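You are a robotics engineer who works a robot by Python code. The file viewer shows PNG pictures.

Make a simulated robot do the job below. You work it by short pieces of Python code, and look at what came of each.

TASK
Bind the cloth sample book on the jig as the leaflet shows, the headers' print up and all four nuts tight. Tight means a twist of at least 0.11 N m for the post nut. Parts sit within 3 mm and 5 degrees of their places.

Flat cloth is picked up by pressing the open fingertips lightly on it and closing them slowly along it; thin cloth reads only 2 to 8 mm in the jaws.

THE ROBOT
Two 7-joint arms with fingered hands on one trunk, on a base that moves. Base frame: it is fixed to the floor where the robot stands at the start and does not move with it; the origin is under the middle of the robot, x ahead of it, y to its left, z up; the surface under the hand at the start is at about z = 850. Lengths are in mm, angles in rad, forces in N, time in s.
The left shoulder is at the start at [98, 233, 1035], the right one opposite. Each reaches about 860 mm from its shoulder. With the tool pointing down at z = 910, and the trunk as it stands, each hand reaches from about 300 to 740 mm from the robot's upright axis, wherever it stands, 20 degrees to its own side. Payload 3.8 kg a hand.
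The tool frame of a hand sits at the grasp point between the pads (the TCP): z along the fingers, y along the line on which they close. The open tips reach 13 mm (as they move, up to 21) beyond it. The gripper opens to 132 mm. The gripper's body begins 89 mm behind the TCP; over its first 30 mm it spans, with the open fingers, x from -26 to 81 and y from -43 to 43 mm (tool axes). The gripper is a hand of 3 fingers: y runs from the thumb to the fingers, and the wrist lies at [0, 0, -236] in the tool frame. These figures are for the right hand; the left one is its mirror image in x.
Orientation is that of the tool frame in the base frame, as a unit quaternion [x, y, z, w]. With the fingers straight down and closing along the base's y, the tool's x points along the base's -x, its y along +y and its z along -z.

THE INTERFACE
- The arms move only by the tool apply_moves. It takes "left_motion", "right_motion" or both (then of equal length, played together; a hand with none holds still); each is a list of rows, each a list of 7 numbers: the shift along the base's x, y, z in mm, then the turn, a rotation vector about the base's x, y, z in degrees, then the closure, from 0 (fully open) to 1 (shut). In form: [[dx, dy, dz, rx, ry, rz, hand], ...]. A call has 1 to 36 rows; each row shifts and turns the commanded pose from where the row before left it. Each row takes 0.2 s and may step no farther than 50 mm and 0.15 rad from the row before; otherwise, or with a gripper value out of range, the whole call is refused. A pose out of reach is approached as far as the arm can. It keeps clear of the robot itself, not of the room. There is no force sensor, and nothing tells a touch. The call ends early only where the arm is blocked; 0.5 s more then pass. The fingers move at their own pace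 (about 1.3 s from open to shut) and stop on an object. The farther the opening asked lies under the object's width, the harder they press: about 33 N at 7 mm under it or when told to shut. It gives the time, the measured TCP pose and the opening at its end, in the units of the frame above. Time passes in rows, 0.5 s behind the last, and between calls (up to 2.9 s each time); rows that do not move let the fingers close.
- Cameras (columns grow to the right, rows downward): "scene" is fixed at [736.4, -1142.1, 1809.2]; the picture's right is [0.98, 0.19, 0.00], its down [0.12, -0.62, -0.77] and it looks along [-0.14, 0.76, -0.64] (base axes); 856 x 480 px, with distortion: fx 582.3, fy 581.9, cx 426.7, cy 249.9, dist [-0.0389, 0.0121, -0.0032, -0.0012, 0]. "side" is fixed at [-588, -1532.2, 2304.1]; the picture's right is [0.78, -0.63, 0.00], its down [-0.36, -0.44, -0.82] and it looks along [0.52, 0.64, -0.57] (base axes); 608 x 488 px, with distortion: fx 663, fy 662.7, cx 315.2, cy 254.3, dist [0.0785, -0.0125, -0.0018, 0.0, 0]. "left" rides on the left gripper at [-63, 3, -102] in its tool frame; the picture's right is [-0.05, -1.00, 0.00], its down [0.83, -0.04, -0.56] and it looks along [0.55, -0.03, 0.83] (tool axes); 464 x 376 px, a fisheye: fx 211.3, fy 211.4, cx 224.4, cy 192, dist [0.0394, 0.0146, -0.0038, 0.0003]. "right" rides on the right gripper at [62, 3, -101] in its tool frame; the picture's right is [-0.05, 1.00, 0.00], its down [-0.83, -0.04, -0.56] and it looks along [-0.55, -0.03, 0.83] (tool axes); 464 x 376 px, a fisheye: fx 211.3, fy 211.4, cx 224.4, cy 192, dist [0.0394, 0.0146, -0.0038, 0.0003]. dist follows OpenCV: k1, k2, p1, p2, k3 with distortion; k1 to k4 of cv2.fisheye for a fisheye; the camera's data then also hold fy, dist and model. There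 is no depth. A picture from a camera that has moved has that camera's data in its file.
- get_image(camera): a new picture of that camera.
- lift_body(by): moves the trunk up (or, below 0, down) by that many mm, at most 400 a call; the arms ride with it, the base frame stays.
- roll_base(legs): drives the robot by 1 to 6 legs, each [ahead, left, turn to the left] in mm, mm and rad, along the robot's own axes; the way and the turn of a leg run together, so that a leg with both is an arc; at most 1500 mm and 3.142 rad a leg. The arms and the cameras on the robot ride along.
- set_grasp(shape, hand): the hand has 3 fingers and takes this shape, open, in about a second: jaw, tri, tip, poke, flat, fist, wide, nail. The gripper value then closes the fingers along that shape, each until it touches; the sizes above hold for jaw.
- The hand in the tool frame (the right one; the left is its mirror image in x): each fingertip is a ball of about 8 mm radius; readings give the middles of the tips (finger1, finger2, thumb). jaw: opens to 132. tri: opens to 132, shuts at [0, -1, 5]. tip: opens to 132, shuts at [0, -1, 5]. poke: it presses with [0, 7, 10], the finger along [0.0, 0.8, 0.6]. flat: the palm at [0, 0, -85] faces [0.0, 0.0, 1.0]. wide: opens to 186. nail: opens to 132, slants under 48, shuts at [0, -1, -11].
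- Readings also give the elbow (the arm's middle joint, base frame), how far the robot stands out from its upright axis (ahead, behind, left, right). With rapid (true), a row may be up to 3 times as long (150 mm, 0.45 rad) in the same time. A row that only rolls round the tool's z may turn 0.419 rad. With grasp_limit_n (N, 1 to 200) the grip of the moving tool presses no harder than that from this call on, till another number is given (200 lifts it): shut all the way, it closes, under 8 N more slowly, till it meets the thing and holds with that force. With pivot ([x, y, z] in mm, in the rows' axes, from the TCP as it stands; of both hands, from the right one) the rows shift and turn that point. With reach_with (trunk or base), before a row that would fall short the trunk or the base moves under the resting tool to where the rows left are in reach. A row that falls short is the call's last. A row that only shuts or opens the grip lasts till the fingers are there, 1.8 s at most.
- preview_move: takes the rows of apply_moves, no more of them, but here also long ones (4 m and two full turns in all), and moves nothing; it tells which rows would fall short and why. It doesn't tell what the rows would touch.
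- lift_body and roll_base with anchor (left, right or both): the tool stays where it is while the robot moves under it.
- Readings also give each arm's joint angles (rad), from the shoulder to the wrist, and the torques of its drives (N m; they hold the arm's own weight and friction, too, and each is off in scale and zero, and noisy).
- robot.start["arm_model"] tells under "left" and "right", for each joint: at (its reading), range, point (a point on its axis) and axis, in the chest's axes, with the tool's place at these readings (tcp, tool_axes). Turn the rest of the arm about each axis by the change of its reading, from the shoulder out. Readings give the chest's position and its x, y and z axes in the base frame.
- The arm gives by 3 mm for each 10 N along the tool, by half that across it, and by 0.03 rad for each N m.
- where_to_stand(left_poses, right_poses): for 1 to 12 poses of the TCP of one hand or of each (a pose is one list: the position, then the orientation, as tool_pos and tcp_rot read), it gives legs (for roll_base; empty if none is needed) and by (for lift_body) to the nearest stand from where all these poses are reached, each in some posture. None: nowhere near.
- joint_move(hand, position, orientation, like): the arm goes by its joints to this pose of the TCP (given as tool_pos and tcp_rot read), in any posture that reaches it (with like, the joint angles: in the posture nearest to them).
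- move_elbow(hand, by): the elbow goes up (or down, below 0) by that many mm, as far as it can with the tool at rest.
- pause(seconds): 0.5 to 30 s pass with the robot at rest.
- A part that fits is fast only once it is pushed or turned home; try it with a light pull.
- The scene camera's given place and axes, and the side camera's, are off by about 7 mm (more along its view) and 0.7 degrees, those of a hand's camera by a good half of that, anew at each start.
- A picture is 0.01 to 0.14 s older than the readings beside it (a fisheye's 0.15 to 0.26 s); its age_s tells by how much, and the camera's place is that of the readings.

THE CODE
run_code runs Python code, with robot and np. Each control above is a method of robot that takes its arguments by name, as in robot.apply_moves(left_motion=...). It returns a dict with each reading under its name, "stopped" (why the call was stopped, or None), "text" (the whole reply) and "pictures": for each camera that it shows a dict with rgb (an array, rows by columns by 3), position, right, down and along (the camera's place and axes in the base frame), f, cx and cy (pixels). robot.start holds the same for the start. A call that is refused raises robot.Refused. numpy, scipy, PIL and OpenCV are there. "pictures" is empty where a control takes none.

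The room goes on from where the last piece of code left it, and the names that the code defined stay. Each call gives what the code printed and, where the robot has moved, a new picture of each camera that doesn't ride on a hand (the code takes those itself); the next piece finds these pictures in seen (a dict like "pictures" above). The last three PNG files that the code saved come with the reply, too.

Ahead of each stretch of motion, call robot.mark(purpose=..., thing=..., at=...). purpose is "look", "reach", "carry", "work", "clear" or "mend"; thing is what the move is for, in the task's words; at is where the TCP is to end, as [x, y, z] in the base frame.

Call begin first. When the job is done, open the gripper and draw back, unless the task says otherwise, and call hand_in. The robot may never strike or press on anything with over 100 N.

Request:
begin()

```text
The code runs in /workdir/runs/start0.
clock: 0.0
left_tool_pos: [415.7, 142.4, 1056.1]
left_tcp_rot: [0.0, 1.0, 0.0, 0.001]
left_grip_width: 132.0
left_shape: jaw
left_fingertips: [[-12.5, 74.4, 5.1], [12.4, 73.9, 5.2], [0.0, -75.6, 3.8]]
left_joint angles: [2.318, 1.147, -0.935, 1.862, -1.049, 2.011, -0.15]
left_joint torques: [9.62, 3.33, 2.87, -2.92, 0.0, -0.01, -0.05]
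left_elbow: [352.0, 397.0, 1151.8]
right_tool_pos: [281.5, -115.3, 1146.8]
right_tcp_rot: [0.001, 1.0, 0.001, 0.0]
right_grip_width: 132.0
right_shape: jaw
right_fingertips: [[11.4, 73.5, 4.2], [-11.9, 72.9, 5.1], [1.1, -74.8, 4.3]]
right_joint angles: [2.695, 1.115, -0.937, 1.916, 2.501, -2.011, 0.188]
right_joint torques: [9.28, 0.02, 3.18, -3.69, -0.01, -0.03, 0.05]
right_elbow: [315.1, -372.7, 1236.6]
trunk travel left (down, up): [-325.0, 157.0]
robot x, y, heading: [-1.6, -0.0, -0.0]
stands out: [503.0, 283.0, 469.0, 446.0]
chest position: [51.3, 0.5, 1024.4]
chest axes: [[0.8578, 0.0, -0.514], [0.0, 1.0, 0.0], [0.514, 0.0, 0.8578]]
at 0 s; pictures: scene, side
```

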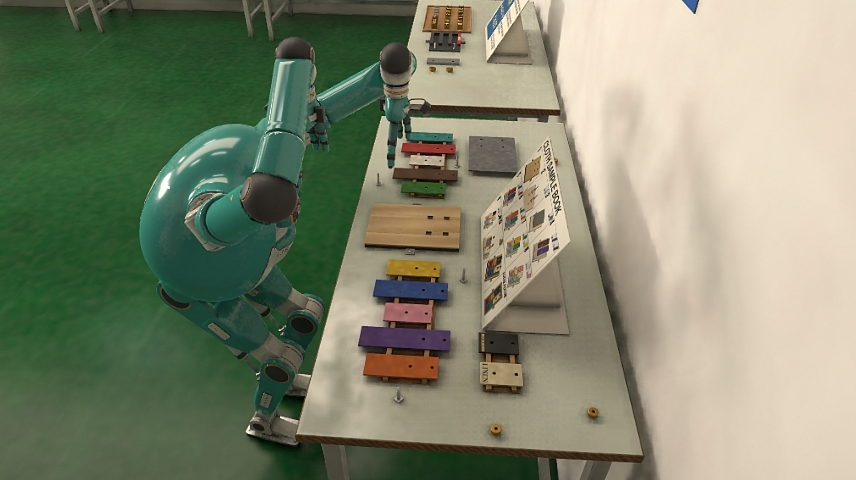

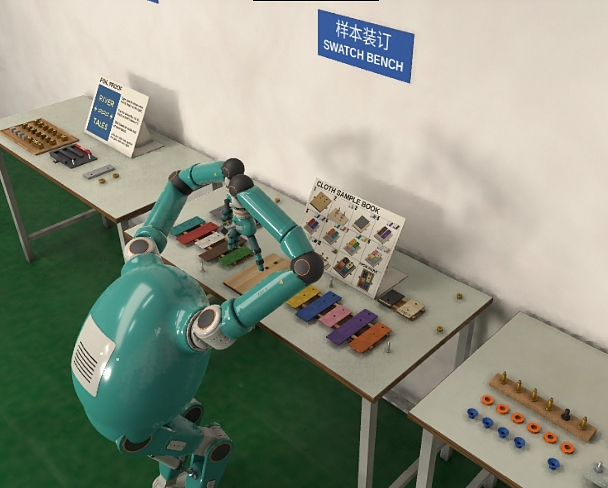

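```python
import numpy as np, cv2
from PIL import Image
print(robot.start.keys())
print(robot.start['arm_model'])
ims={}
for c in ['scene','side','left','right']:
    r=robot.get_image(camera=c)
    p=r['pictures'][c]
    ims[c]=p
    print(c,{k:v for k,v in p.items() if k!='rgb'})
def sv(a,name,s=1,box=None):
    if box is not None: a=a[box[1]:box[3],box[0]:box[2]]
    if s!=1: a=cv2.resize(a,None,fx=s,fy=s,interpolation=cv2.INTER_CUBIC)
    Image.fromarray(a).save(name)
sv(ims['left']['rgb'],'l.png',2); sv(ims['right']['rgb'],'r.png',2); sv(ims['scene']['rgb'],'s.png',3,(340,100,660,460))
```

```text
dict_keys(['stopped', 'text', 'clock', 'left_tool_pos', 'left_tcp_rot', 'left_grip_width', 'left_shape', 'left_fingertips', 'left_joint angles', 'left_joint torques', 'left_elbow', 'right_tool_pos', 'right_tcp_rot', 'right_grip_width', 'right_shape', 'right_fingertips', 'right_joint angles', 'right_joint torques', 'right_elbow', 'trunk travel left (down, up)', 'robot x, y, heading', 'stands out', 'chest position', 'chest axes', 'pictures', 'arm_model'])
{'left': {'at': [2.31815, 1.14651, -0.93585, 1.86262, -1.04964, 2.00992, -0.14992], 'range': [[-1.15192, 2.96706], [-0.40143, 2.56563], [-2.56563, 2.56563], [0.03491, 2.51327], [-2.86234, 2.86234], [-2.00713, 2.00713], [-3.00197, 3.00197]], 'point': [[20.0, 173.9, 0.0], [35.0, 232.8, 32.7], [82.0, 289.1, 95.8], [192.8, 398.1, 262.0], [197.2, 322.9, 327.4], [176.4, 141.9, 415.4], [204.7, 141.8, 368.2]], 'axis': [[0.0, -0.9553, -0.2955], [-0.6797, -0.2168, 0.7007], [-0.486, -0.5824, -0.6516], [0.8731, -0.2903, -0.3918], [0.1024, 0.8947, -0.4347], [0.8481, 0.1498, 0.5082], [-0.514, 0.0004, 0.8578]], 'slides': [False, False, False, False, False, False, False], 'tcp': [297.9, 141.8, 212.6], 'tool_axes': [[-0.8578, -0.0005, -0.514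], [-0.0002, 1.0, -0.0006], [0.514, -0.0004, -0.8578]]}, 'right': {'at': [2.69392, 1.11439, -0.93742, 1.91567, 2.50071, -2.0101, 0.18867], 'range': [[-1.15192, 2.96706], [-0.40143, 2.56563], [-2.56563, 2.56563], [0.03491, 2.51327], [-2.86234, 2.86234], [-2.00713, 2.00713], [-3.00197, 3.00197]], 'point': [[20.0, -173.9, 0.0], [28.8, -231.5, 37.1], [57.6, -281.0, 115.0], [116.3, -374.0, 314.2], [87.1, -296.1, 369.1], [13.5, -116.2, 425.6], [41.8, -116.1, 378.5]], 'axis': [[0.0, -0.9553, 0.2955], [0.9015, -0.1279, -0.4135], [0.2971, -0.512, 0.806], [-0.9129, -0.3997, 0.0826], [-0.3638, 0.8887, 0.2792], [0.8424, 0.186, 0.5058], [0.5146, 0.0015, -0.8575]], 'slides': [False, False, False, False, False, False, False], 'tcp': [135.1, -115.9, 223.0], 'tool_axes': [[-0.8575, 0.0016, -0.5146], [0.0006, 1.0, 0.0021], [0.5146, 0.0015, -0.8575]]}}
scene {'position': array([  736.4, -1142.1,  1809.2]), 'right': array([0.9826, 0.1855, 0.    ]), 'down': array([ 0.118 , -0.6249, -0.7717]), 'along': array([-0.1431,  0.7583, -0.636 ]), 'f': 582.3, 'cx': 426.7, 'cy': 249.9, 'fy': 581.9, 'dist': array([-0.0389,  0.0121, -0.0032, -0.0012,  0.    ]), 'model': 'radial', 'age_s': 0.049}
side {'position': array([ -588. , -1532.2,  2304.1]), 'right': array([ 0.7794, -0.6266,  0.    ]), 'down': array([-0.3567, -0.4437, -0.8222]), 'along': array([ 0.5151,  0.6408, -0.5693]), 'f': 663.0, 'cx': 315.2, 'cy': 254.3, 'fy': 662.7, 'dist': array([ 0.0785, -0.0125, -0.0018,  0.    ,  0.    ]), 'model': 'radial', 'age_s': 0.031}
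left {'position': array([ 478.8,  144.4, 1156.8]), 'right': array([ 5.200e-02, -9.986e-01,  8.000e-04]), 'down': array([-0.8296, -0.0428,  0.5568]), 'along': array([-0.5559, -0.0295, -0.8307]), 'f': 211.3, 'cx': 224.4, 'cy': 192.0, 'fy': 211.4, 'dist': array([ 0.0394,  0.0146, -0.0038,  0.0003]), 'model': 'fisheye', 'age_s': 0.218}
right {'position': array([ 219.6, -111.5, 1247.7]), 'right': array([0.054 , 0.9986, 0.0021]), 'down': array([ 0.8296, -0.046 ,  0.5565]), 'along': array([ 0.5558, -0.0283, -0.8308]), 'f': 211.3, 'cx': 224.4, 'cy': 192.0, 'fy': 211.4, 'dist': array([ 0.0394,  0.0146, -0.0038,  0.0003]), 'model': 'fisheye', 'age_s': 0.179}
at 0 s; pictures: l.png, r.png, s.png
```

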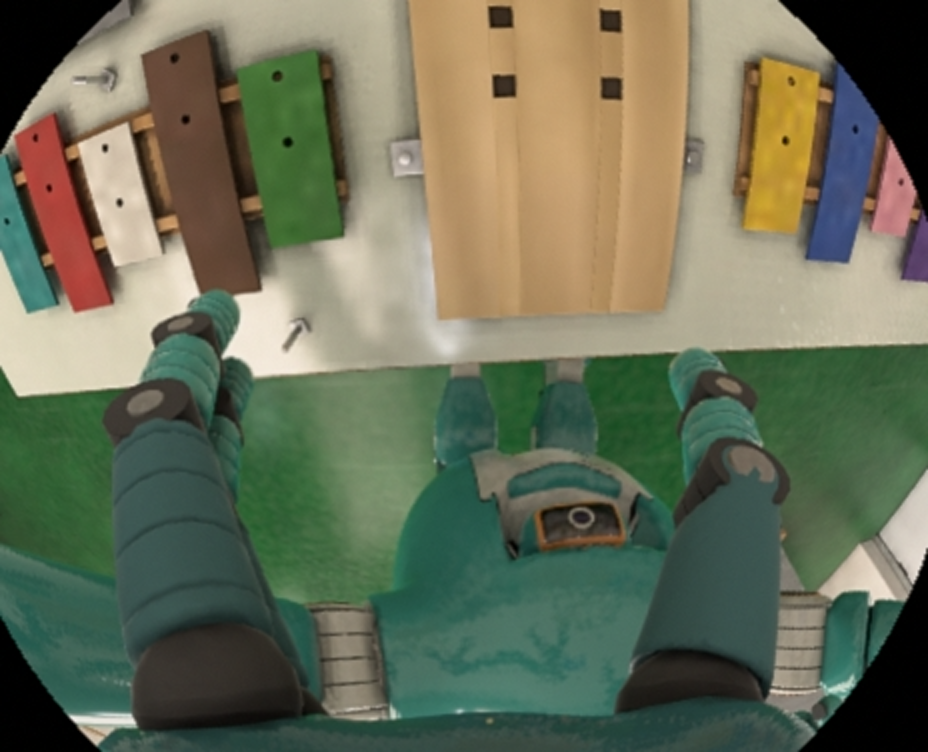

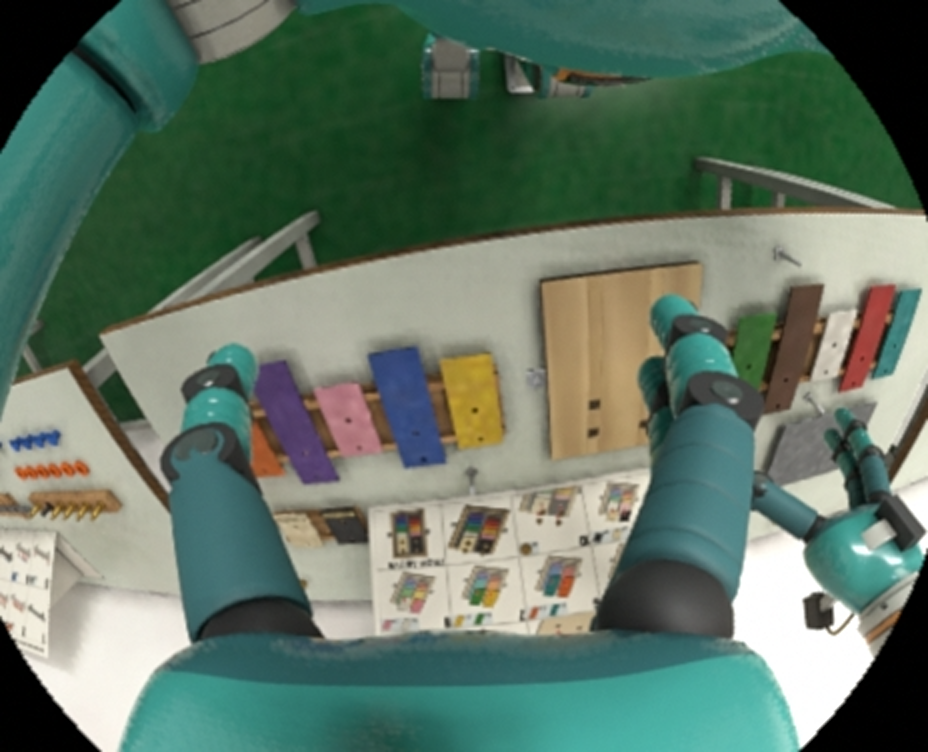

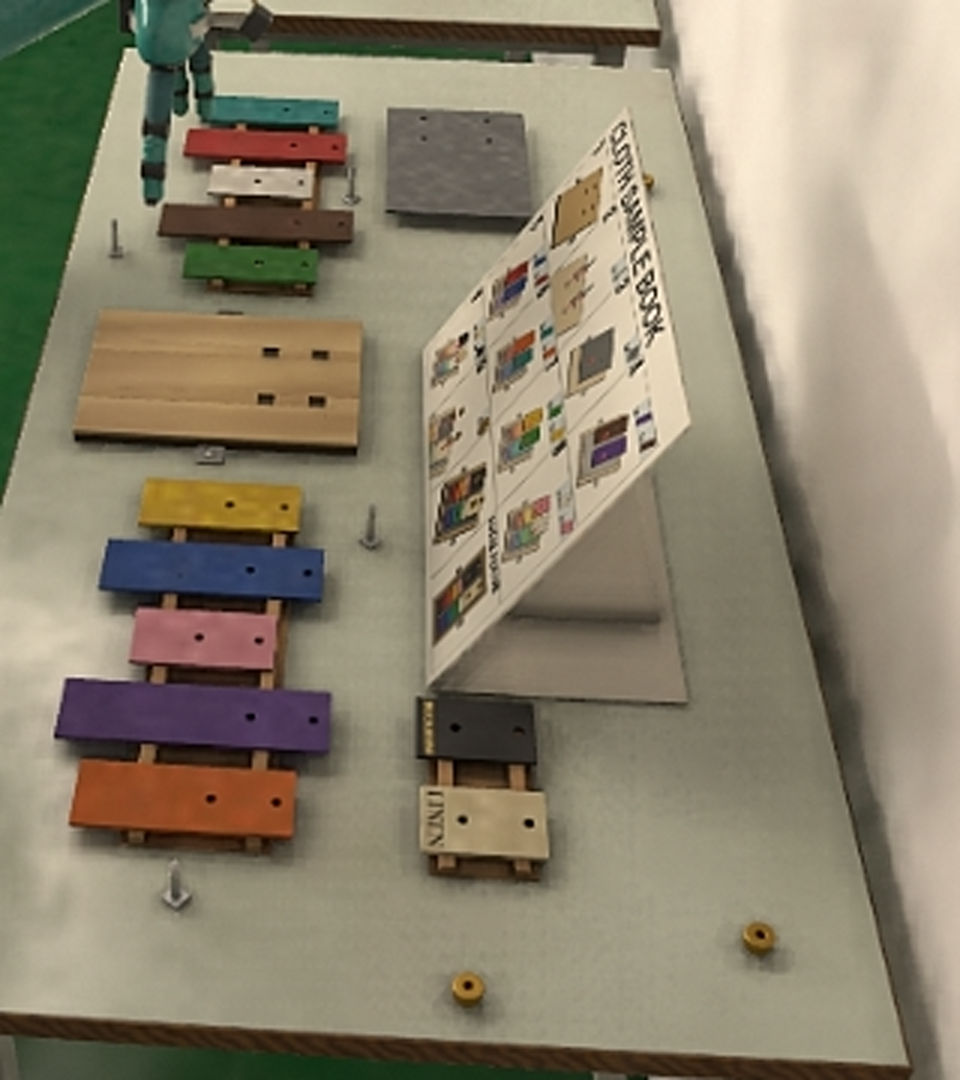

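```python
from scipy.spatial.transform import Rotation as Rot
def Kof(p): return np.array([[p['f'],0,p['cx']],[0,p.get('fy',p['f']),p['cy']],[0,0,1.]])
def Rof(p):
    M=np.array([p['right'],p['down'],p['along']]).T
    u,s,vt=np.linalg.svd(M); return u@vt
def ray(p,uv):
    uv=np.array(uv,float).reshape(-1,1,2)
    if p['model']=='fisheye': n=cv2.fisheye.undistortPoints(uv,Kof(p),np.array(p['dist'],float))
    else: n=cv2.undistortPoints(uv,Kof(p),np.array(p['dist'],float))
    n=n.reshape(-1,2); d=np.c_[n,np.ones(len(n))]@Rof(p).T
    return d/np.linalg.norm(d,axis=1)[:,None]
def onz(p,uv,z):
    d=ray(p,uv); o=np.array(p['position'],float)
    t=(z-o[2])/d[:,2]
    return o+d*t[:,None]
def proj(p,X):
    X=np.array(X,float).reshape(-1,3)
    c=(X-np.array(p['position']))@Rof(p)
    if p['model']=='fisheye':
        r=np.hypot(c[:,0],c[:,1]); th=np.arctan2(r,c[:,2]); k=p['dist']
        td=th*(1+k[0]*th**2+k[1]*th**4+k[2]*th**6+k[3]*th**8)
        s=td/np.maximum(r,1e-9)
        return np.c_[p['f']*c[:,0]*s+p['cx'],p['fy']*c[:,1]*s+p['cy']]
    x=c[:,0]/c[:,2]; y=c[:,1]/c[:,2]; k1,k2,p1,p2,k3=p['dist']; r2=x*x+y*y
    f=1+k1*r2+k2*r2**2+k3*r2**3
    xd=x*f+2*p1*x*y+p2*(r2+2*x*x); yd=y*f+p1*(r2+2*y*y)+2*p2*x*y
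    return np.c_[p['f']*xd+p['cx'],p['fy']*yd+p['cy']]
def tri(obs):
    A=np.zeros((3,3)); b=np.zeros(3)
    for p,uv in obs:
        d=ray(p,uv)[0]; M=np.eye(3)-np.outer(d,d); A+=M; b+=M@np.array(p['position'])
    X=np.linalg.solve(A,b)
    return X,[np.round(proj(p,X)[0]-uv,1) for p,uv in obs]
def ortho(p,x0,x1,y0,y1,z,s=2.0):
    # top view: up=+x, left=+y
    W=int((y1-y0)*s);H=int((x1-x0)*s)
    ys=y1-(np.arange(W)+.5)/s; xs=x1-(np.arange(H)+.5)/s
    Y,X=np.meshgrid(ys,xs)
    uv=proj(p,np.c_[X.ravel(),Y.ravel(),np.full(X.size,z)]).astype(np.float32)
    return cv2.remap(p['rgb'],uv[:,0].reshape(H,W),uv[:,1].reshape(H,W),cv2.INTER_CUBIC)
def grid(im,x0,x1,y0,y1,s,step=50,col=(255,0,0),a=0.35):
    o=im.copy()
    for x in np.arange(np.ceil(x0/step)*step,x1,step):
        v=int(round((x1-x)*s-.5)); cv2.line(o,(0,v),(im.shape[1],v),col,1)
    for y in np.arange(np.ceil(y0/step)*step,y1,step):
        u=int(round((y1-y)*s-.5)); cv2.line(o,(u,0),(u,im.shape[0]),col,1)
    o=cv2.addWeighted(o,a,im,1-a,0)
    for x in np.arange(np.ceil(x0/step)*step,x1,step):
        v=int(round((x1-x)*s-.5)); cv2.putText(o,str(int(x)),(2,v-2),0,0.4,(0,0,255),1)
    for y in np.arange(np.ceil(y0/step)*step,y1,step):
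        u=int(round((y1-y)*s-.5)); cv2.putText(o,str(int(y)),(u+2,12),0,0.4,(0,0,255),1)
    return o
def avg(c,n=8):
    ps=[robot.get_image(camera=c)['pictures'][c] for i in range(n)]
    p=dict(ps[-1]); p['rgb']=np.clip(np.mean([q['rgb'].astype(float) for q in ps],0)+.5,0,255).astype(np.uint8); return p
S0=avg('scene'); D0=avg('side'); L0=avg('left'); R0=avg('right')
sv(D0['rgb'],'a.png',7,(290,165,420,305))
b=(200,1000,-600,800)
sv(grid(ortho(S0,*b,850,1.0),*b,1.0,100),'b.png')
sv(grid(ortho(D0,*b,850,1.0),*b,1.0,100),'c.png')
```

```text
at 0 s; pictures: a.png, b.png, c.png
```

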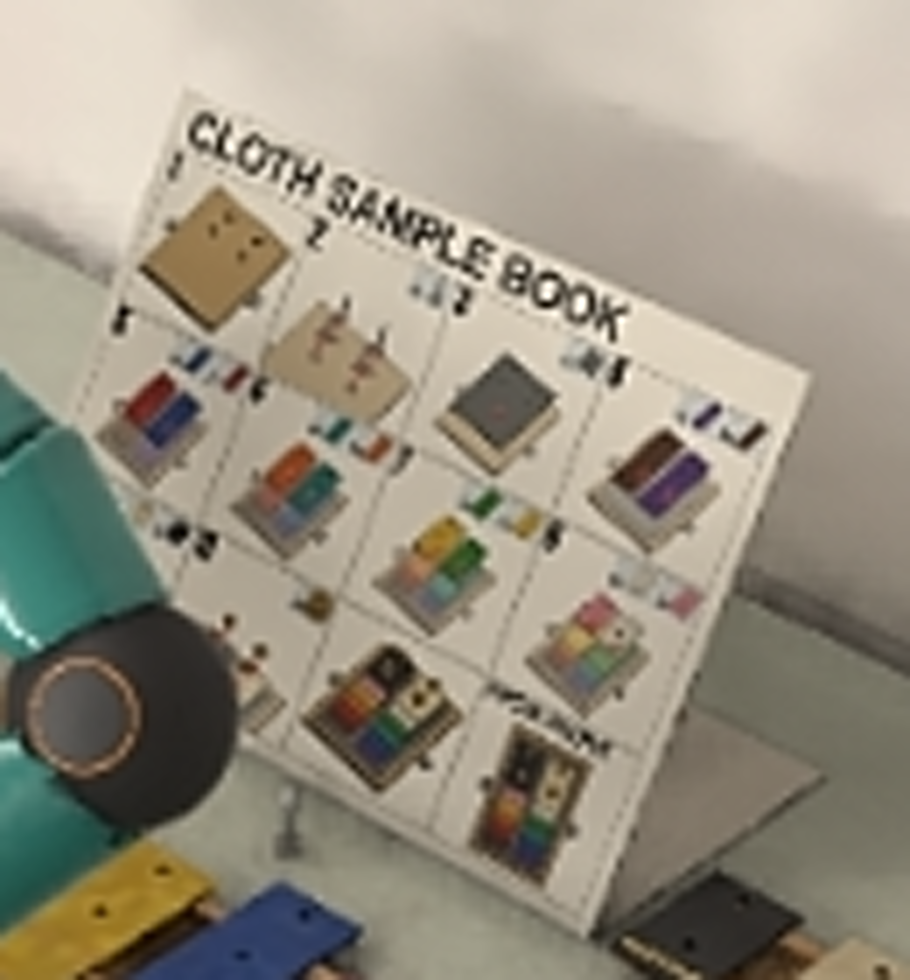

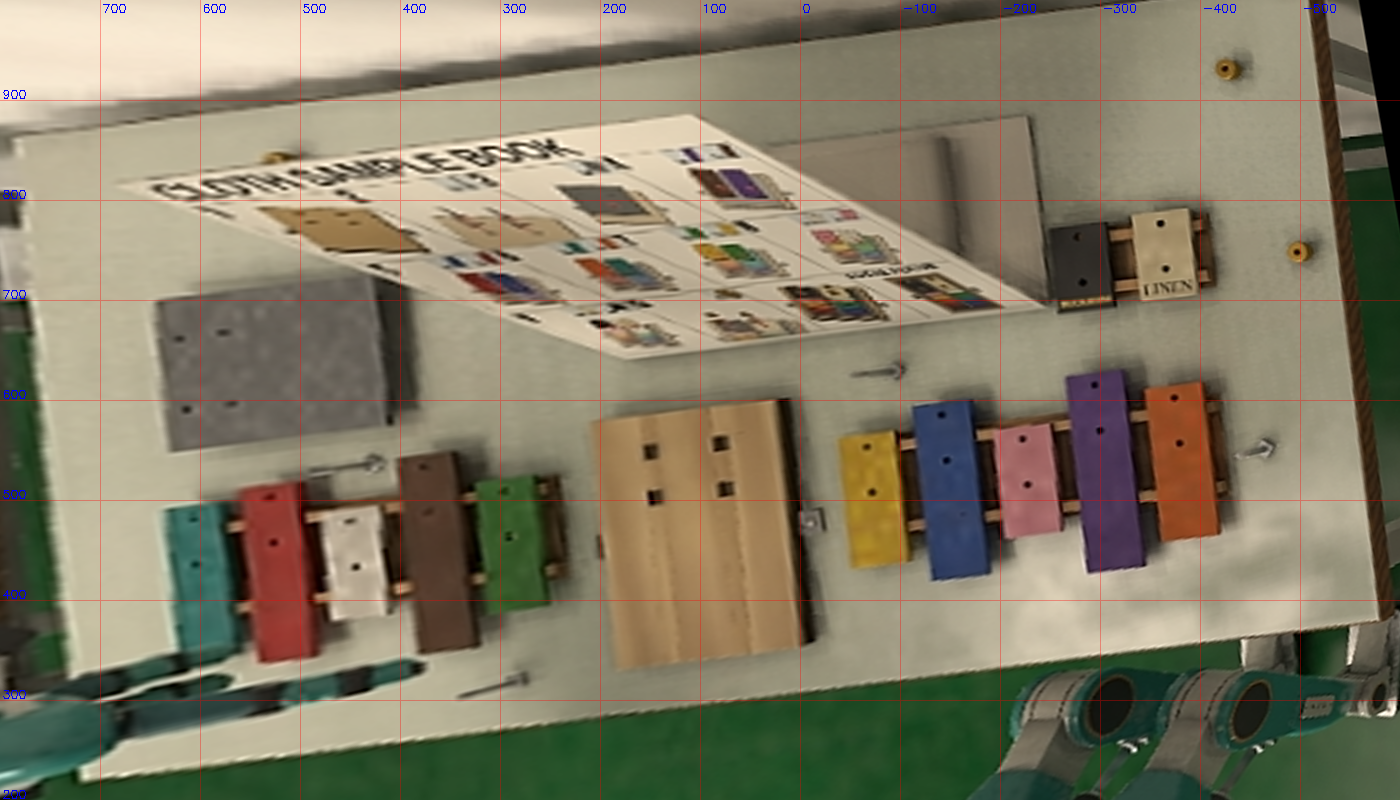

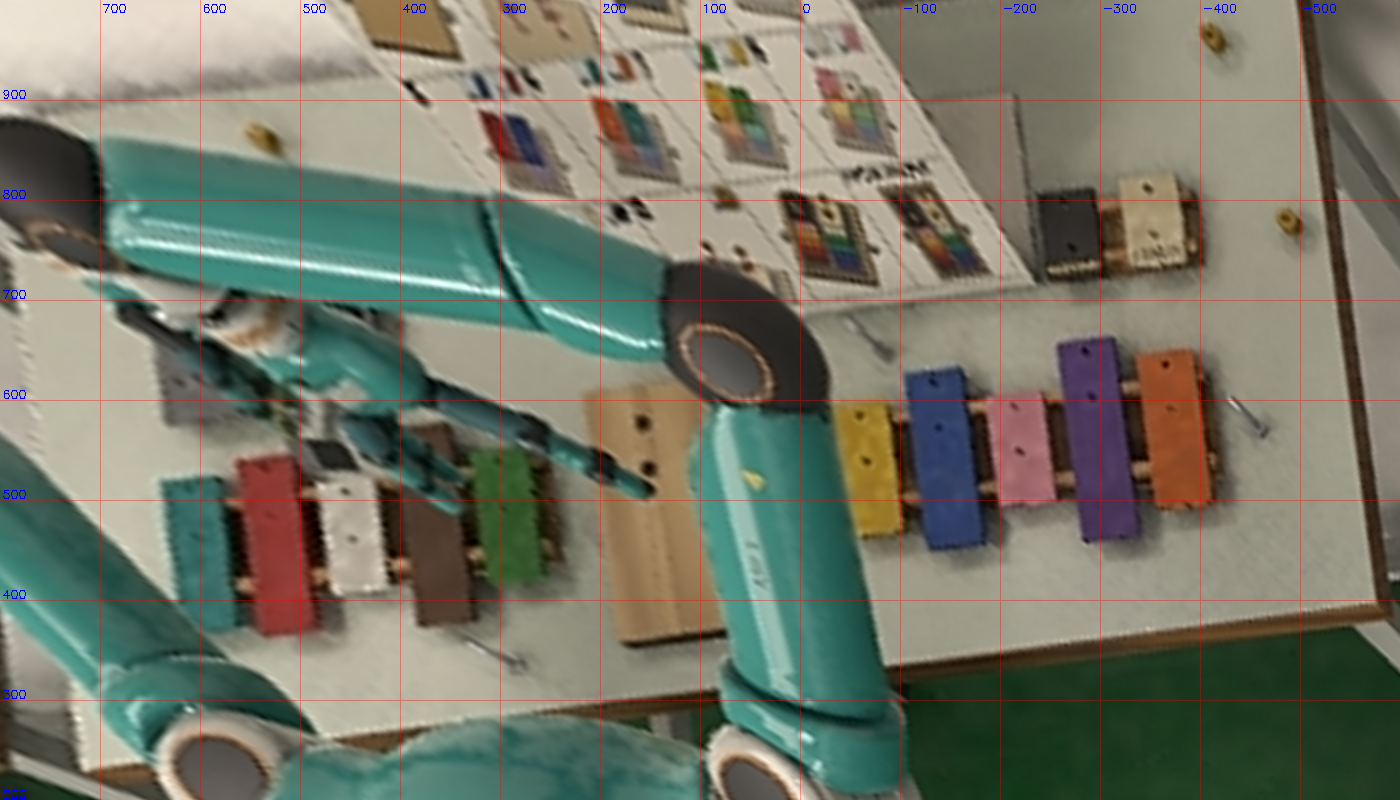

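```python
TL,e=tri([(S0,(548.3,135.7)),(D0,(316.3,177.5))]);print(TL,e)
TR,e=tri([(S0,(570,241.3)),(D0,(405.5,218.7))]);print(TR,e)
BR,e=tri([(S0,(482.3,329.5)),(D0,(374.4,299))]);print(BR,e)
BL=TL+BR-TR; print(BL,proj(S0,BL))
n=np.cross(TR-TL,TL-BL); n/=np.linalg.norm(n); print(n,np.linalg.norm(TR-TL),np.linalg.norm(TL-BL),(TL+BR)/2)
def rect(p,O,U,V,s=2.5):
    W=int(np.linalg.norm(U)*s);H=int(np.linalg.norm(V)*s)
    a,b=np.meshgrid((np.arange(W)+.5)/W,(np.arange(H)+.5)/H)
    X=O+a.ravel()[:,None]*U+b.ravel()[:,None]*V
    uv=proj(p,X).astype(np.float32)
    return cv2.remap(p['rgb'],uv[:,0].reshape(H,W),uv[:,1].reshape(H,W),cv2.INTER_CUBIC)
sv(rect(R0,TL,TR-TL,BL-TL),'a.png'); sv(rect(S0,TL,TR-TL,BL-TL),'b.png')
sv(L0['rgb'],'c.png',3)
```

```text
[ 794.25907487  179.07826658 1121.49660364] [array([ 0.9, -2.8]), array([0.3, 1.9])]
[ 845.27147013 -238.16863643 1122.66346722] [array([ 0.8, -3.2]), array([0.5, 1.8])]
[ 694.8680532  -264.84149352  871.89226137] [array([ 0.3, -1.7]), array([0.5, 1. ])]
[643.85565793 152.4054095  870.72539779] [[481.24082524 214.90875214]]
[-0.84825238 -0.10225373  0.51962686] 420.3553307855488 293.6304255553925 [744.56356403 -42.88161347 996.69443251]
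at 0 s; pictures: a.png, b.png, c.png
```

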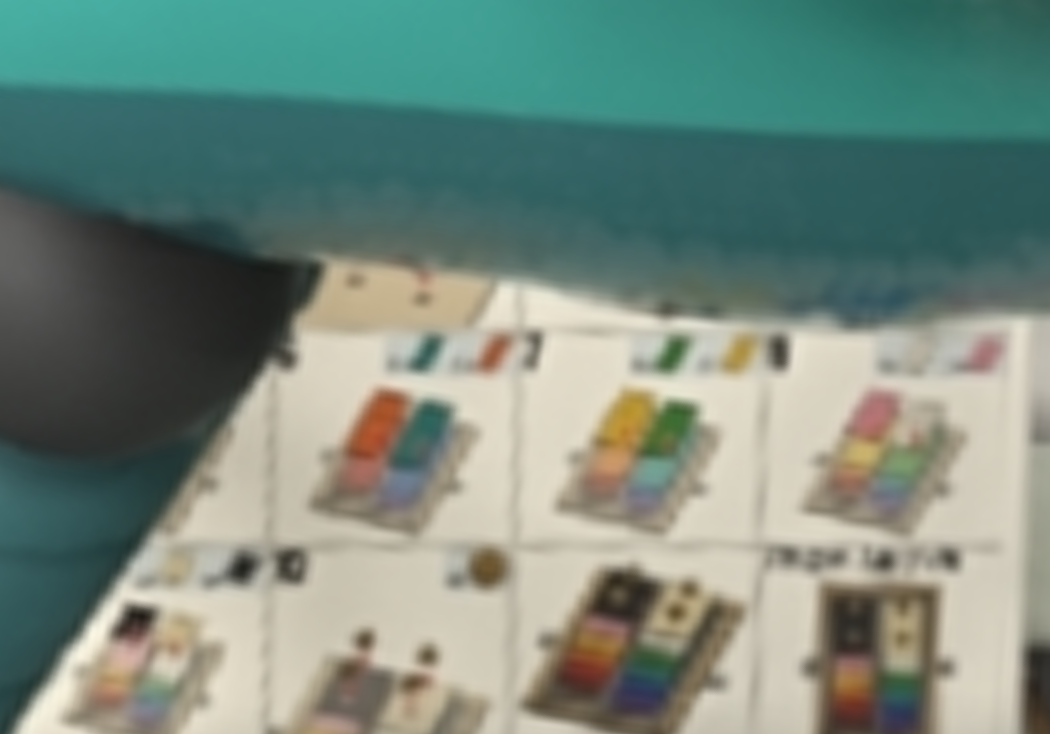

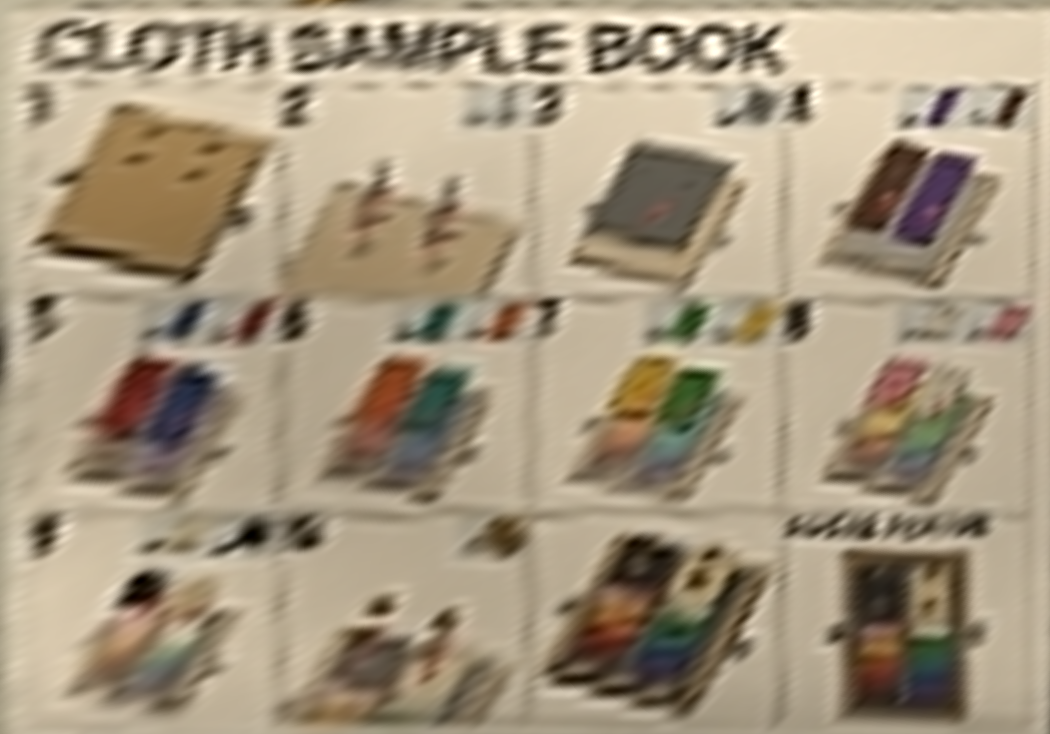

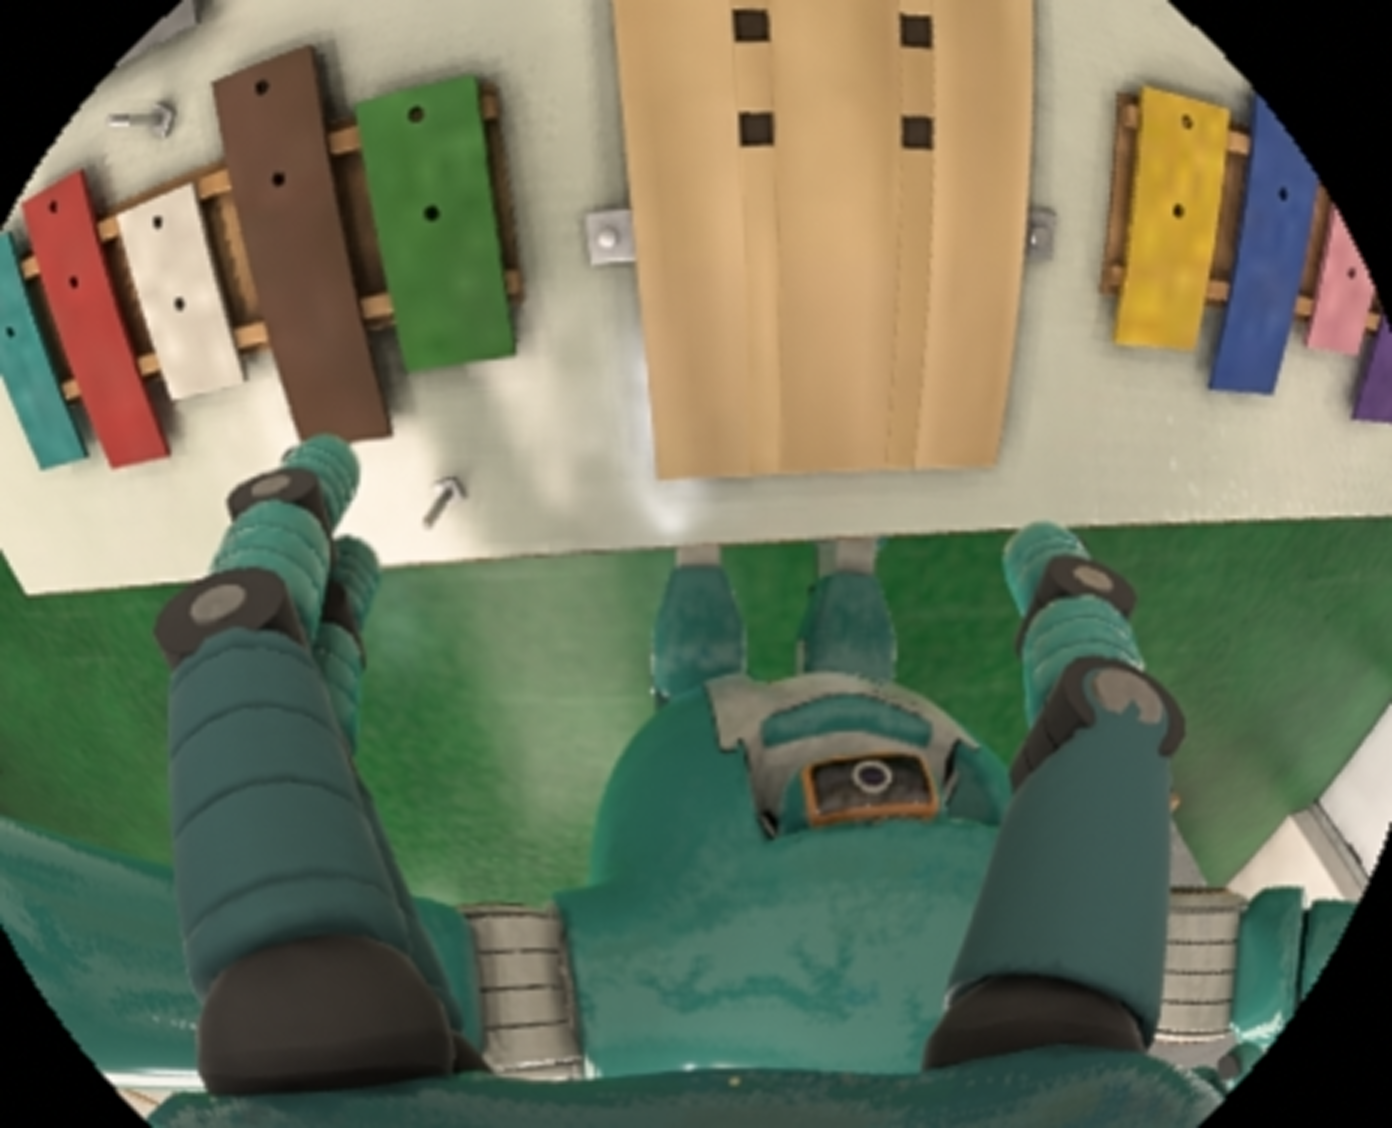

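```python
def blob(p,uv,r=4,dark=True,it=3):
    g=p['rgb'].astype(float).mean(2)
    u,v=uv
    for i in range(it):
        x0=int(round(u));y0=int(round(v))
        R=int(np.ceil(r))+2
        xs=np.arange(max(x0-R,0),min(x0+R+1,g.shape[1]));ys=np.arange(max(y0-R,0),min(y0+R+1,g.shape[0]))
        X,Y=np.meshgrid(xs,ys); P=g[np.ix_(ys,xs)]
        d=np.hypot(X-u,Y-v)
        bg=np.median(P[(d>r)&(d<=r+1.5)])
        w=(bg-P) if dark else (P-bg)
        m=w[d<=r].max()
        w=np.clip((w-0.25*m)/(0.5*m),0,1)*(d<=r)
        u=(w*X).sum()/w.sum(); v=(w*Y).sum()/w.sum()
    return np.array([u,v]),np.sqrt(w.sum()/np.pi)
def crop(p,box,s,marks=(),ticks=10):
    a=p['rgb'][box[1]:box[3],box[0]:box[2]]
    a=cv2.resize(a,None,fx=s,fy=s,interpolation=cv2.INTER_CUBIC).copy()
    for u in range(int(np.ceil(box[0]/ticks))*ticks,box[2],ticks):
        x=int((u-box[0]+.5)*s); cv2.line(a,(x,0),(x,6),(255,0,0),1)
        if u%(2*ticks)==0: cv2.putText(a,str(u),(x-12,18),0,0.4,(255,0,0),1)
    for v in range(int(np.ceil(box[1]/ticks))*ticks,box[3],ticks):
        y=int((v-box[1]+.5)*s); cv2.line(a,(0,y),(6,y),(255,0,0),1)
        if v%(2*ticks)==0: cv2.putText(a,str(v),(8,y+4),0,0.4,(255,0,0),1)
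    for m in marks:
        cv2.drawMarker(a,(int(round((m[0]-box[0]+.5)*s-.5)),int(round((m[1]-box[1]+.5)*s-.5))),(0,255,255),cv2.MARKER_CROSS,7,1)
    return a
sv(crop(S0,(365,120,525,260),8),'a.png')
sv(crop(S0,(350,250,530,415),7),'b.png')
sv(crop(R0,(120,110,464,280),4),'c.png')
```

```text
at 0 s; pictures: a.png, b.png, c.png
```

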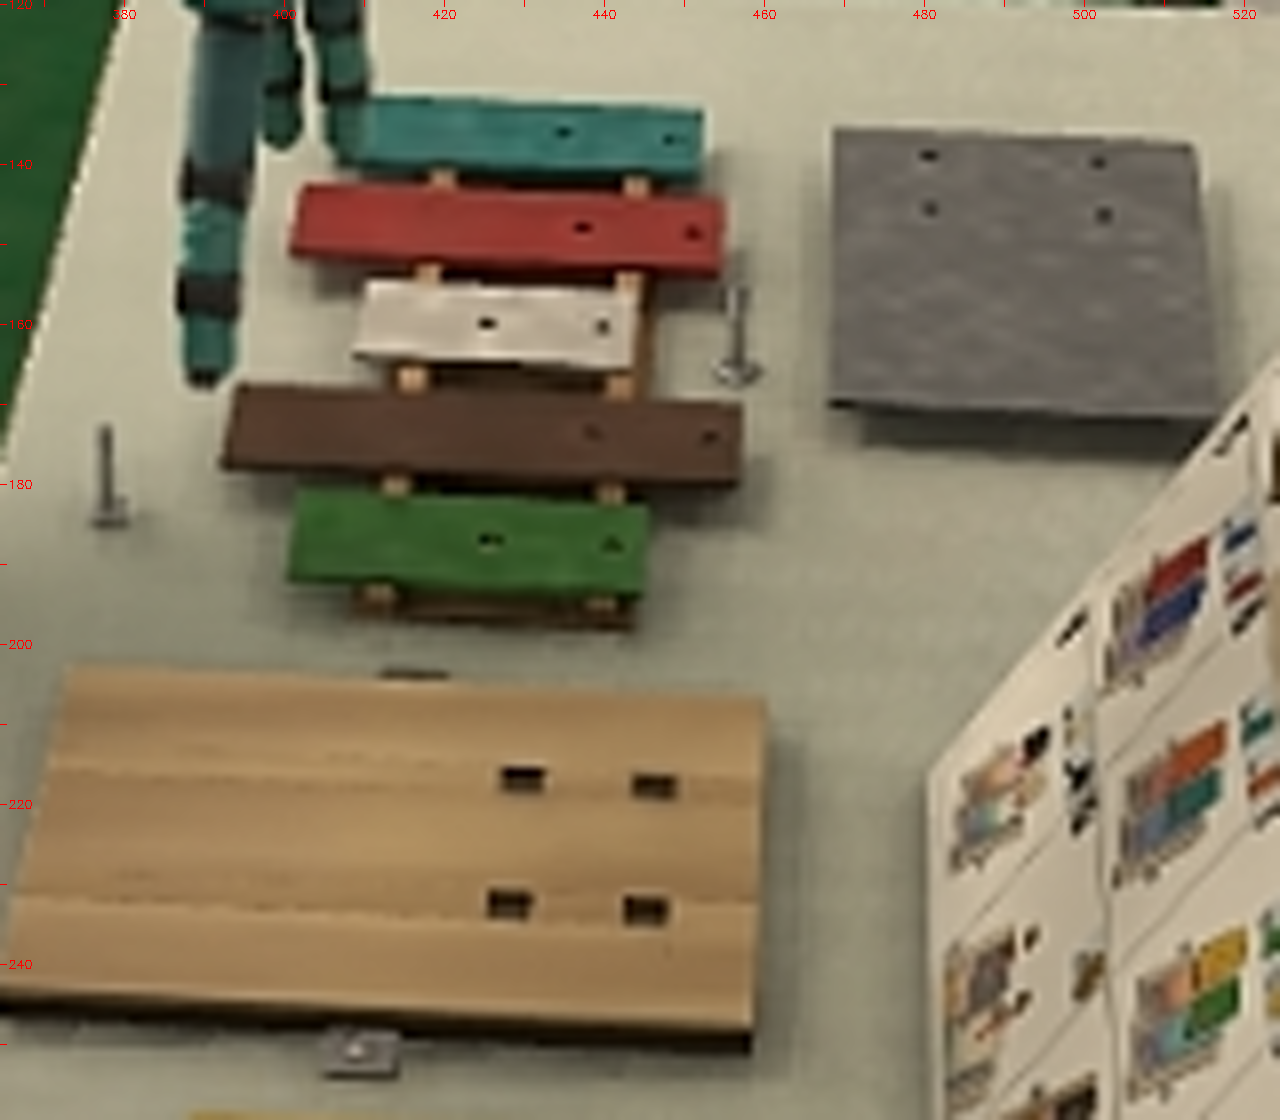

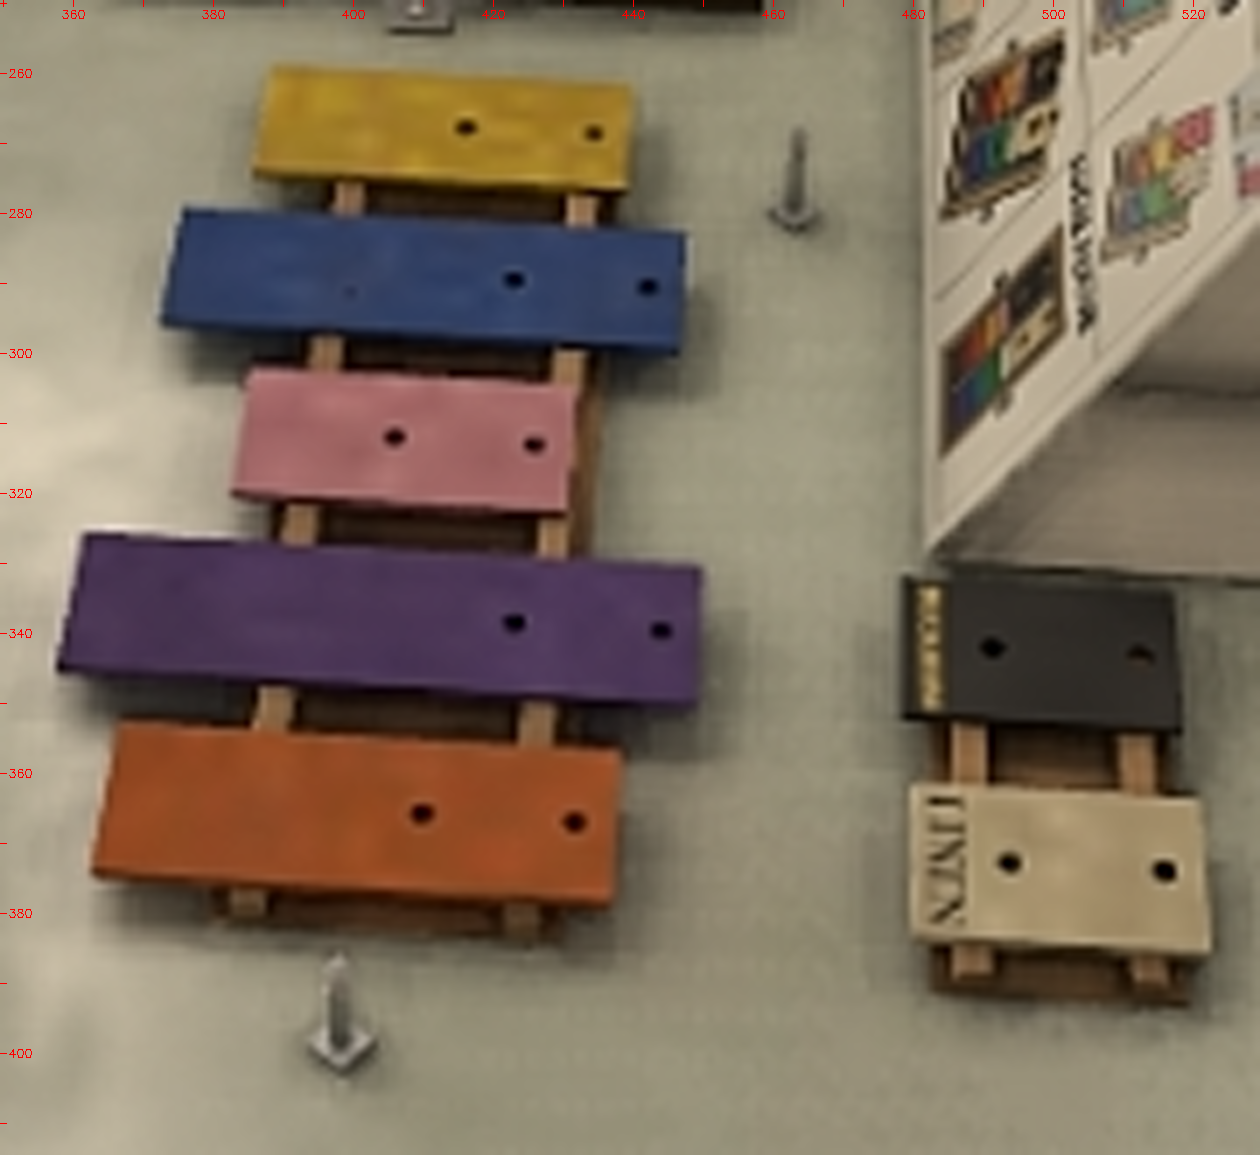

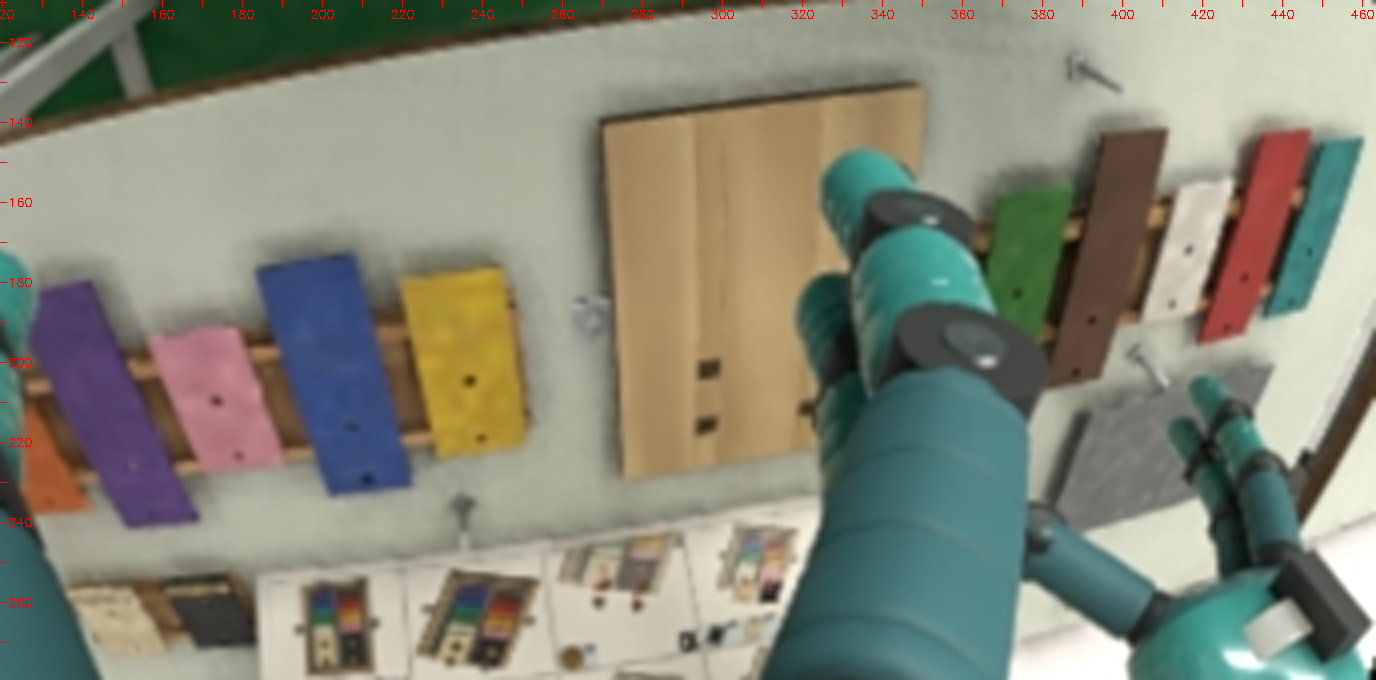

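```python
from scipy.optimize import least_squares
ST=robot.start
def pose(st,h): return np.array(st[h+'_tool_pos'],float),Rot.from_quat(st[h+'_tcp_rot']).as_matrix()
PICS={}; OBS=[]
def addpic(name,p,cam,st=None):
    q=dict(p); q['cam']=cam; q['name']=name
    if st is not None and cam in('left','right'):
        q['tp'],q['tR']=pose(st,cam); q['tips']=np.array(st[cam+'_fingertips'])
    PICS[name]=q; return q
addpic('S0',S0,'scene');addpic('D0',D0,'side');addpic('L0',L0,'left',ST);addpic('R0',R0,'right',ST)
def c8(x,y,b=(365,120),s=8): return ((x+.5)/s-.5+b[0],(y+.5)/s-.5+b[1])
init={'S0':{},'L0':{},'R0':{}}
for k,v in dict(teal_n=(563,132),teal_f=(670,139),red_n=(583,227),red_f=(693,233),white_n=(487,323),white_f=(603,327),brown_n=(592,433),brown_f=(709,438),green_n=(490,540),green_f=(613,544),
    bd_a=(929,155),bd_b=(1099,162),bd_c=(931,209),bd_d=(1105,215),pk_LN=(522,779),pk_LF=(654,786),pk_RN=(509,904),pk_RF=(645,911)).items(): init['S0'][k]=c8(*v)
for k,v in dict(yellow_n=(466,127),yellow_f=(594,133),blue_n=(514,280),blue_f=(648,287),pink_n=(395,437),pink_f=(534,444),purple_n=(514,623),purple_f=(661,630),orange_n=(422,813),orange_f=(574,822),black_n=(992,648),black_f=(1141,655),linen_n=(1009,862),linen_f=(1164,870)).items(): init['S0'][k]=c8(*v,(350,250),7)
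for k,v in dict(teal_n=(10,331),red_f=(53,207),red_n=(73,282),white_f=(158,222),white_n=(179,304),brown_f=(262,87),brown_n=(279,179),green_f=(416,114),green_n=(431,213),pk_LF=(751,25),pk_LN=(756,129),pk_RF=(916,31),pk_RN=(917,132),yellow_f=(1187,122),yellow_n=(1178,211),blue_n=(1283,194),pink_n=(1351,273)).items(): init['L0'][k]=c8(*v,(0,0),3)
for k,v in dict(pink_n=(217,401),pink_f=(238,457),blue_n=(352,426),blue_f=(367,479),yellow_n=(470,381),yellow_f=(482,438),pk_RN=(709,369),pk_RF=(707,426),green_n=(1017,293),brown_n=(1092,320),brown_f=(1076,372),white_n=(1188,250),white_f=(1173,304),red_n=(1245,277),red_f=(1227,326),teal_n=(1309,252),teal_f=(1292,301)).items(): init['R0'][k]=c8(*v,(120,110),4)
for pn,d in init.items():
    for k,v in d.items():
        r=2.5
        if k.startswith('pk'): r={'S0':4.2,'L0':9,'R0':4.5}[pn]
        elif pn=='L0': r=4
        elif pn=='R0': r=2.2
        uv,rad=blob(PICS[pn],v,r)
        if not np.all(np.isfinite(uv)) or np.linalg.norm(uv-v)>1: print('bad',pn,k,uv,v); uv=np.array(v)
        OBS.append((pn,k,uv,0.3))
CAL={c:np.zeros(6) for c in['scene','side','left','right']}
def cal(p,c=None,dp=None):
    c=CAL[p['cam']] if c is None else c
    q=dict(p); R=Rof(p)
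    q['position']=np.array(p['position'])+R@c[:3]
    R=R@Rot.from_rotvec(c[3:]).as_matrix()
    q['right'],q['down'],q['along']=R.T
    return q
PT={}
for pn,k,uv,s in OBS:
    if k not in PT: PT[k]=onz(PICS[pn],uv,872)[0]
SW=['brown','purple','red','blue','orange','teal','yellow','green','pink','white']
def ba(extra=None):
    names=sorted({o[1] for o in OBS}); cams=list(CAL)
    x0=np.r_[np.concatenate([CAL[c] for c in cams]),np.concatenate([PT[k] for k in names])]
    by={}
    for o in OBS: by.setdefault(o[0],[]).append(o)
    def f(x):
        C={c:x[6*i:6*i+6] for i,c in enumerate(cams)}; P={k:x[24+3*i:27+3*i] for i,k in enumerate(names)}
        r=[]
        for pn,os in by.items():
            q=cal(PICS[pn],C[PICS[pn]['cam']])
            r.append(((proj(q,[P[o[1]] for o in os])-np.array([o[2] for o in os]))/np.array([o[3] for o in os])[:,None]).ravel())
        for c in cams:
            s=(5,0.008) if c in('scene','side') else (2.5,0.004)
            r.append(C[c][:3]/s[0]); r.append(C[c][3:]/s[1])
        if extra: r.append(np.array(extra(P)))
        return np.concatenate(r)
    s=least_squares(f,x0,loss='soft_l1',f_scale=2,x_scale='jac')
    for i,c in enumerate(cams): CAL[c]=s.x[6*i:6*i+6]
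    for i,k in enumerate(names): PT[k]=s.x[24+3*i:27+3*i]
    return s
def ex(P):
    r=[]
    zs=[P[s+e][2] for s in SW+['black','linen'] for e in('_n','_f')]
    r+=list((np.array(zs)-np.mean(zs))/np.r_[[0.2]*20,[1]*4])
    zs=[P[k][2] for k in P if k.startswith('pk')]; r+=list((np.array(zs)-np.mean(zs))/0.1)
    zs=[P[k][2] for k in P if k.startswith('bd')]; r+=list((np.array(zs)-np.mean(zs))/0.1); r.append((np.mean(zs)-875)/10)
    ds=[np.linalg.norm(P[s+'_n']-P[s+'_f']) for s in SW+['black','linen']]+[np.linalg.norm(P['pk_LN']-P['pk_LF']),np.linalg.norm(P['pk_RN']-P['pk_RF'])]
    r+=list((np.array(ds)-np.mean(ds))/0.1)
    return r
s=ba(ex)
np.set_printoptions(precision=2,suppress=True,linewidth=160)
print(s.cost,{c:(v[:3],np.degrees(v[3:])) for c,v in CAL.items()})
for k in SW+['black','linen']:
    d=PT[k+'_f']-PT[k+'_n']; print(k,PT[k+'_n'],PT[k+'_f'],round(np.linalg.norm(d),1),round(np.degrees(np.arctan2(d[1],d[0])),1))
for k in PT:
    if k[:2] in('pk','bd'): print(k,PT[k])
for pn in ['S0','L0','R0']:
    e=np.array([proj(cal(PICS[pn]),PT[o[1]])[0]-o[2] for o in OBS if o[0]==pn]); print(pn,e.std(0),np.abs(e).max())
```

```text
14.524556364113458 {'scene': (array([ 1.12, -0.99,  2.51]), array([-0.32,  0.07, -0.23])), 'side': (array([-0., -0.,  0.]), array([-0., -0., -0.])), 'left': (array([-0.6 , -3.31,  4.4 ]), array([-0.03, -0.35, -0.11])), 'right': (array([-1.35,  2.28, -6.7 ]), array([-0.12, -0.01,  0.04]))}
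brown [496.78 329.07 865.43] [541.18 334.76 865.43] 44.8 7.3
purple [ 576.82 -320.44  865.41] [ 621.22 -314.74  865.41] 44.8 7.3
red [466.84 479.99 865.42] [511.22 485.78 865.41] 44.8 7.4
blue [ 547.47 -170.91  865.42] [ 591.94 -165.78  865.41] 44.8 6.6
orange [ 564.46 -398.06  865.41] [ 608.9  -392.74  865.41] 44.8 6.8
teal [446.4  554.08 865.41] [490.92 558.72 865.43] 44.8 6.0
yellow [516.41 -98.77 865.4 ] [560.82 -93.23 865.44] 44.8 7.1
green [472.98 252.45 865.4 ] [517.35 258.32 865.4 ] 44.8 7.5
pink [ 524.01 -250.39  865.4 ] [ 568.48 -245.31  865.41] 44.8 6.5
white [443.44 400.92 865.4 ] [487.82 406.66 865.38] 44.7 7.4
black [ 721.79 -302.69  865.38] [ 766.12 -296.51  865.46] 44.8 7.9
linen [ 735.21 -383.66  865.42] [ 779.65 -378.33  865.4 ] 44.8 6.8
bd_a [597.52 547.93 875.  ]
bd_b [665.68 555.83 875.  ]
bd_c [603.24 505.87 875.  ]
bd_d [671.96 513.45 875.  ]
pk_LN [510.57 114.25 863.34]
pk_LF [555.03 119.45 863.33]
pk_RN [518.94  45.23 863.35]
pk_RF [563.38  50.58 863.34]
S0 [0.08 0.13] 0.3428664340937928
L0 [0.06 0.08] 0.17390396268719144
R0 [0.11 0.12] 0.2166951358250344
at 0 s; pictures: none, as the robot has not moved
```

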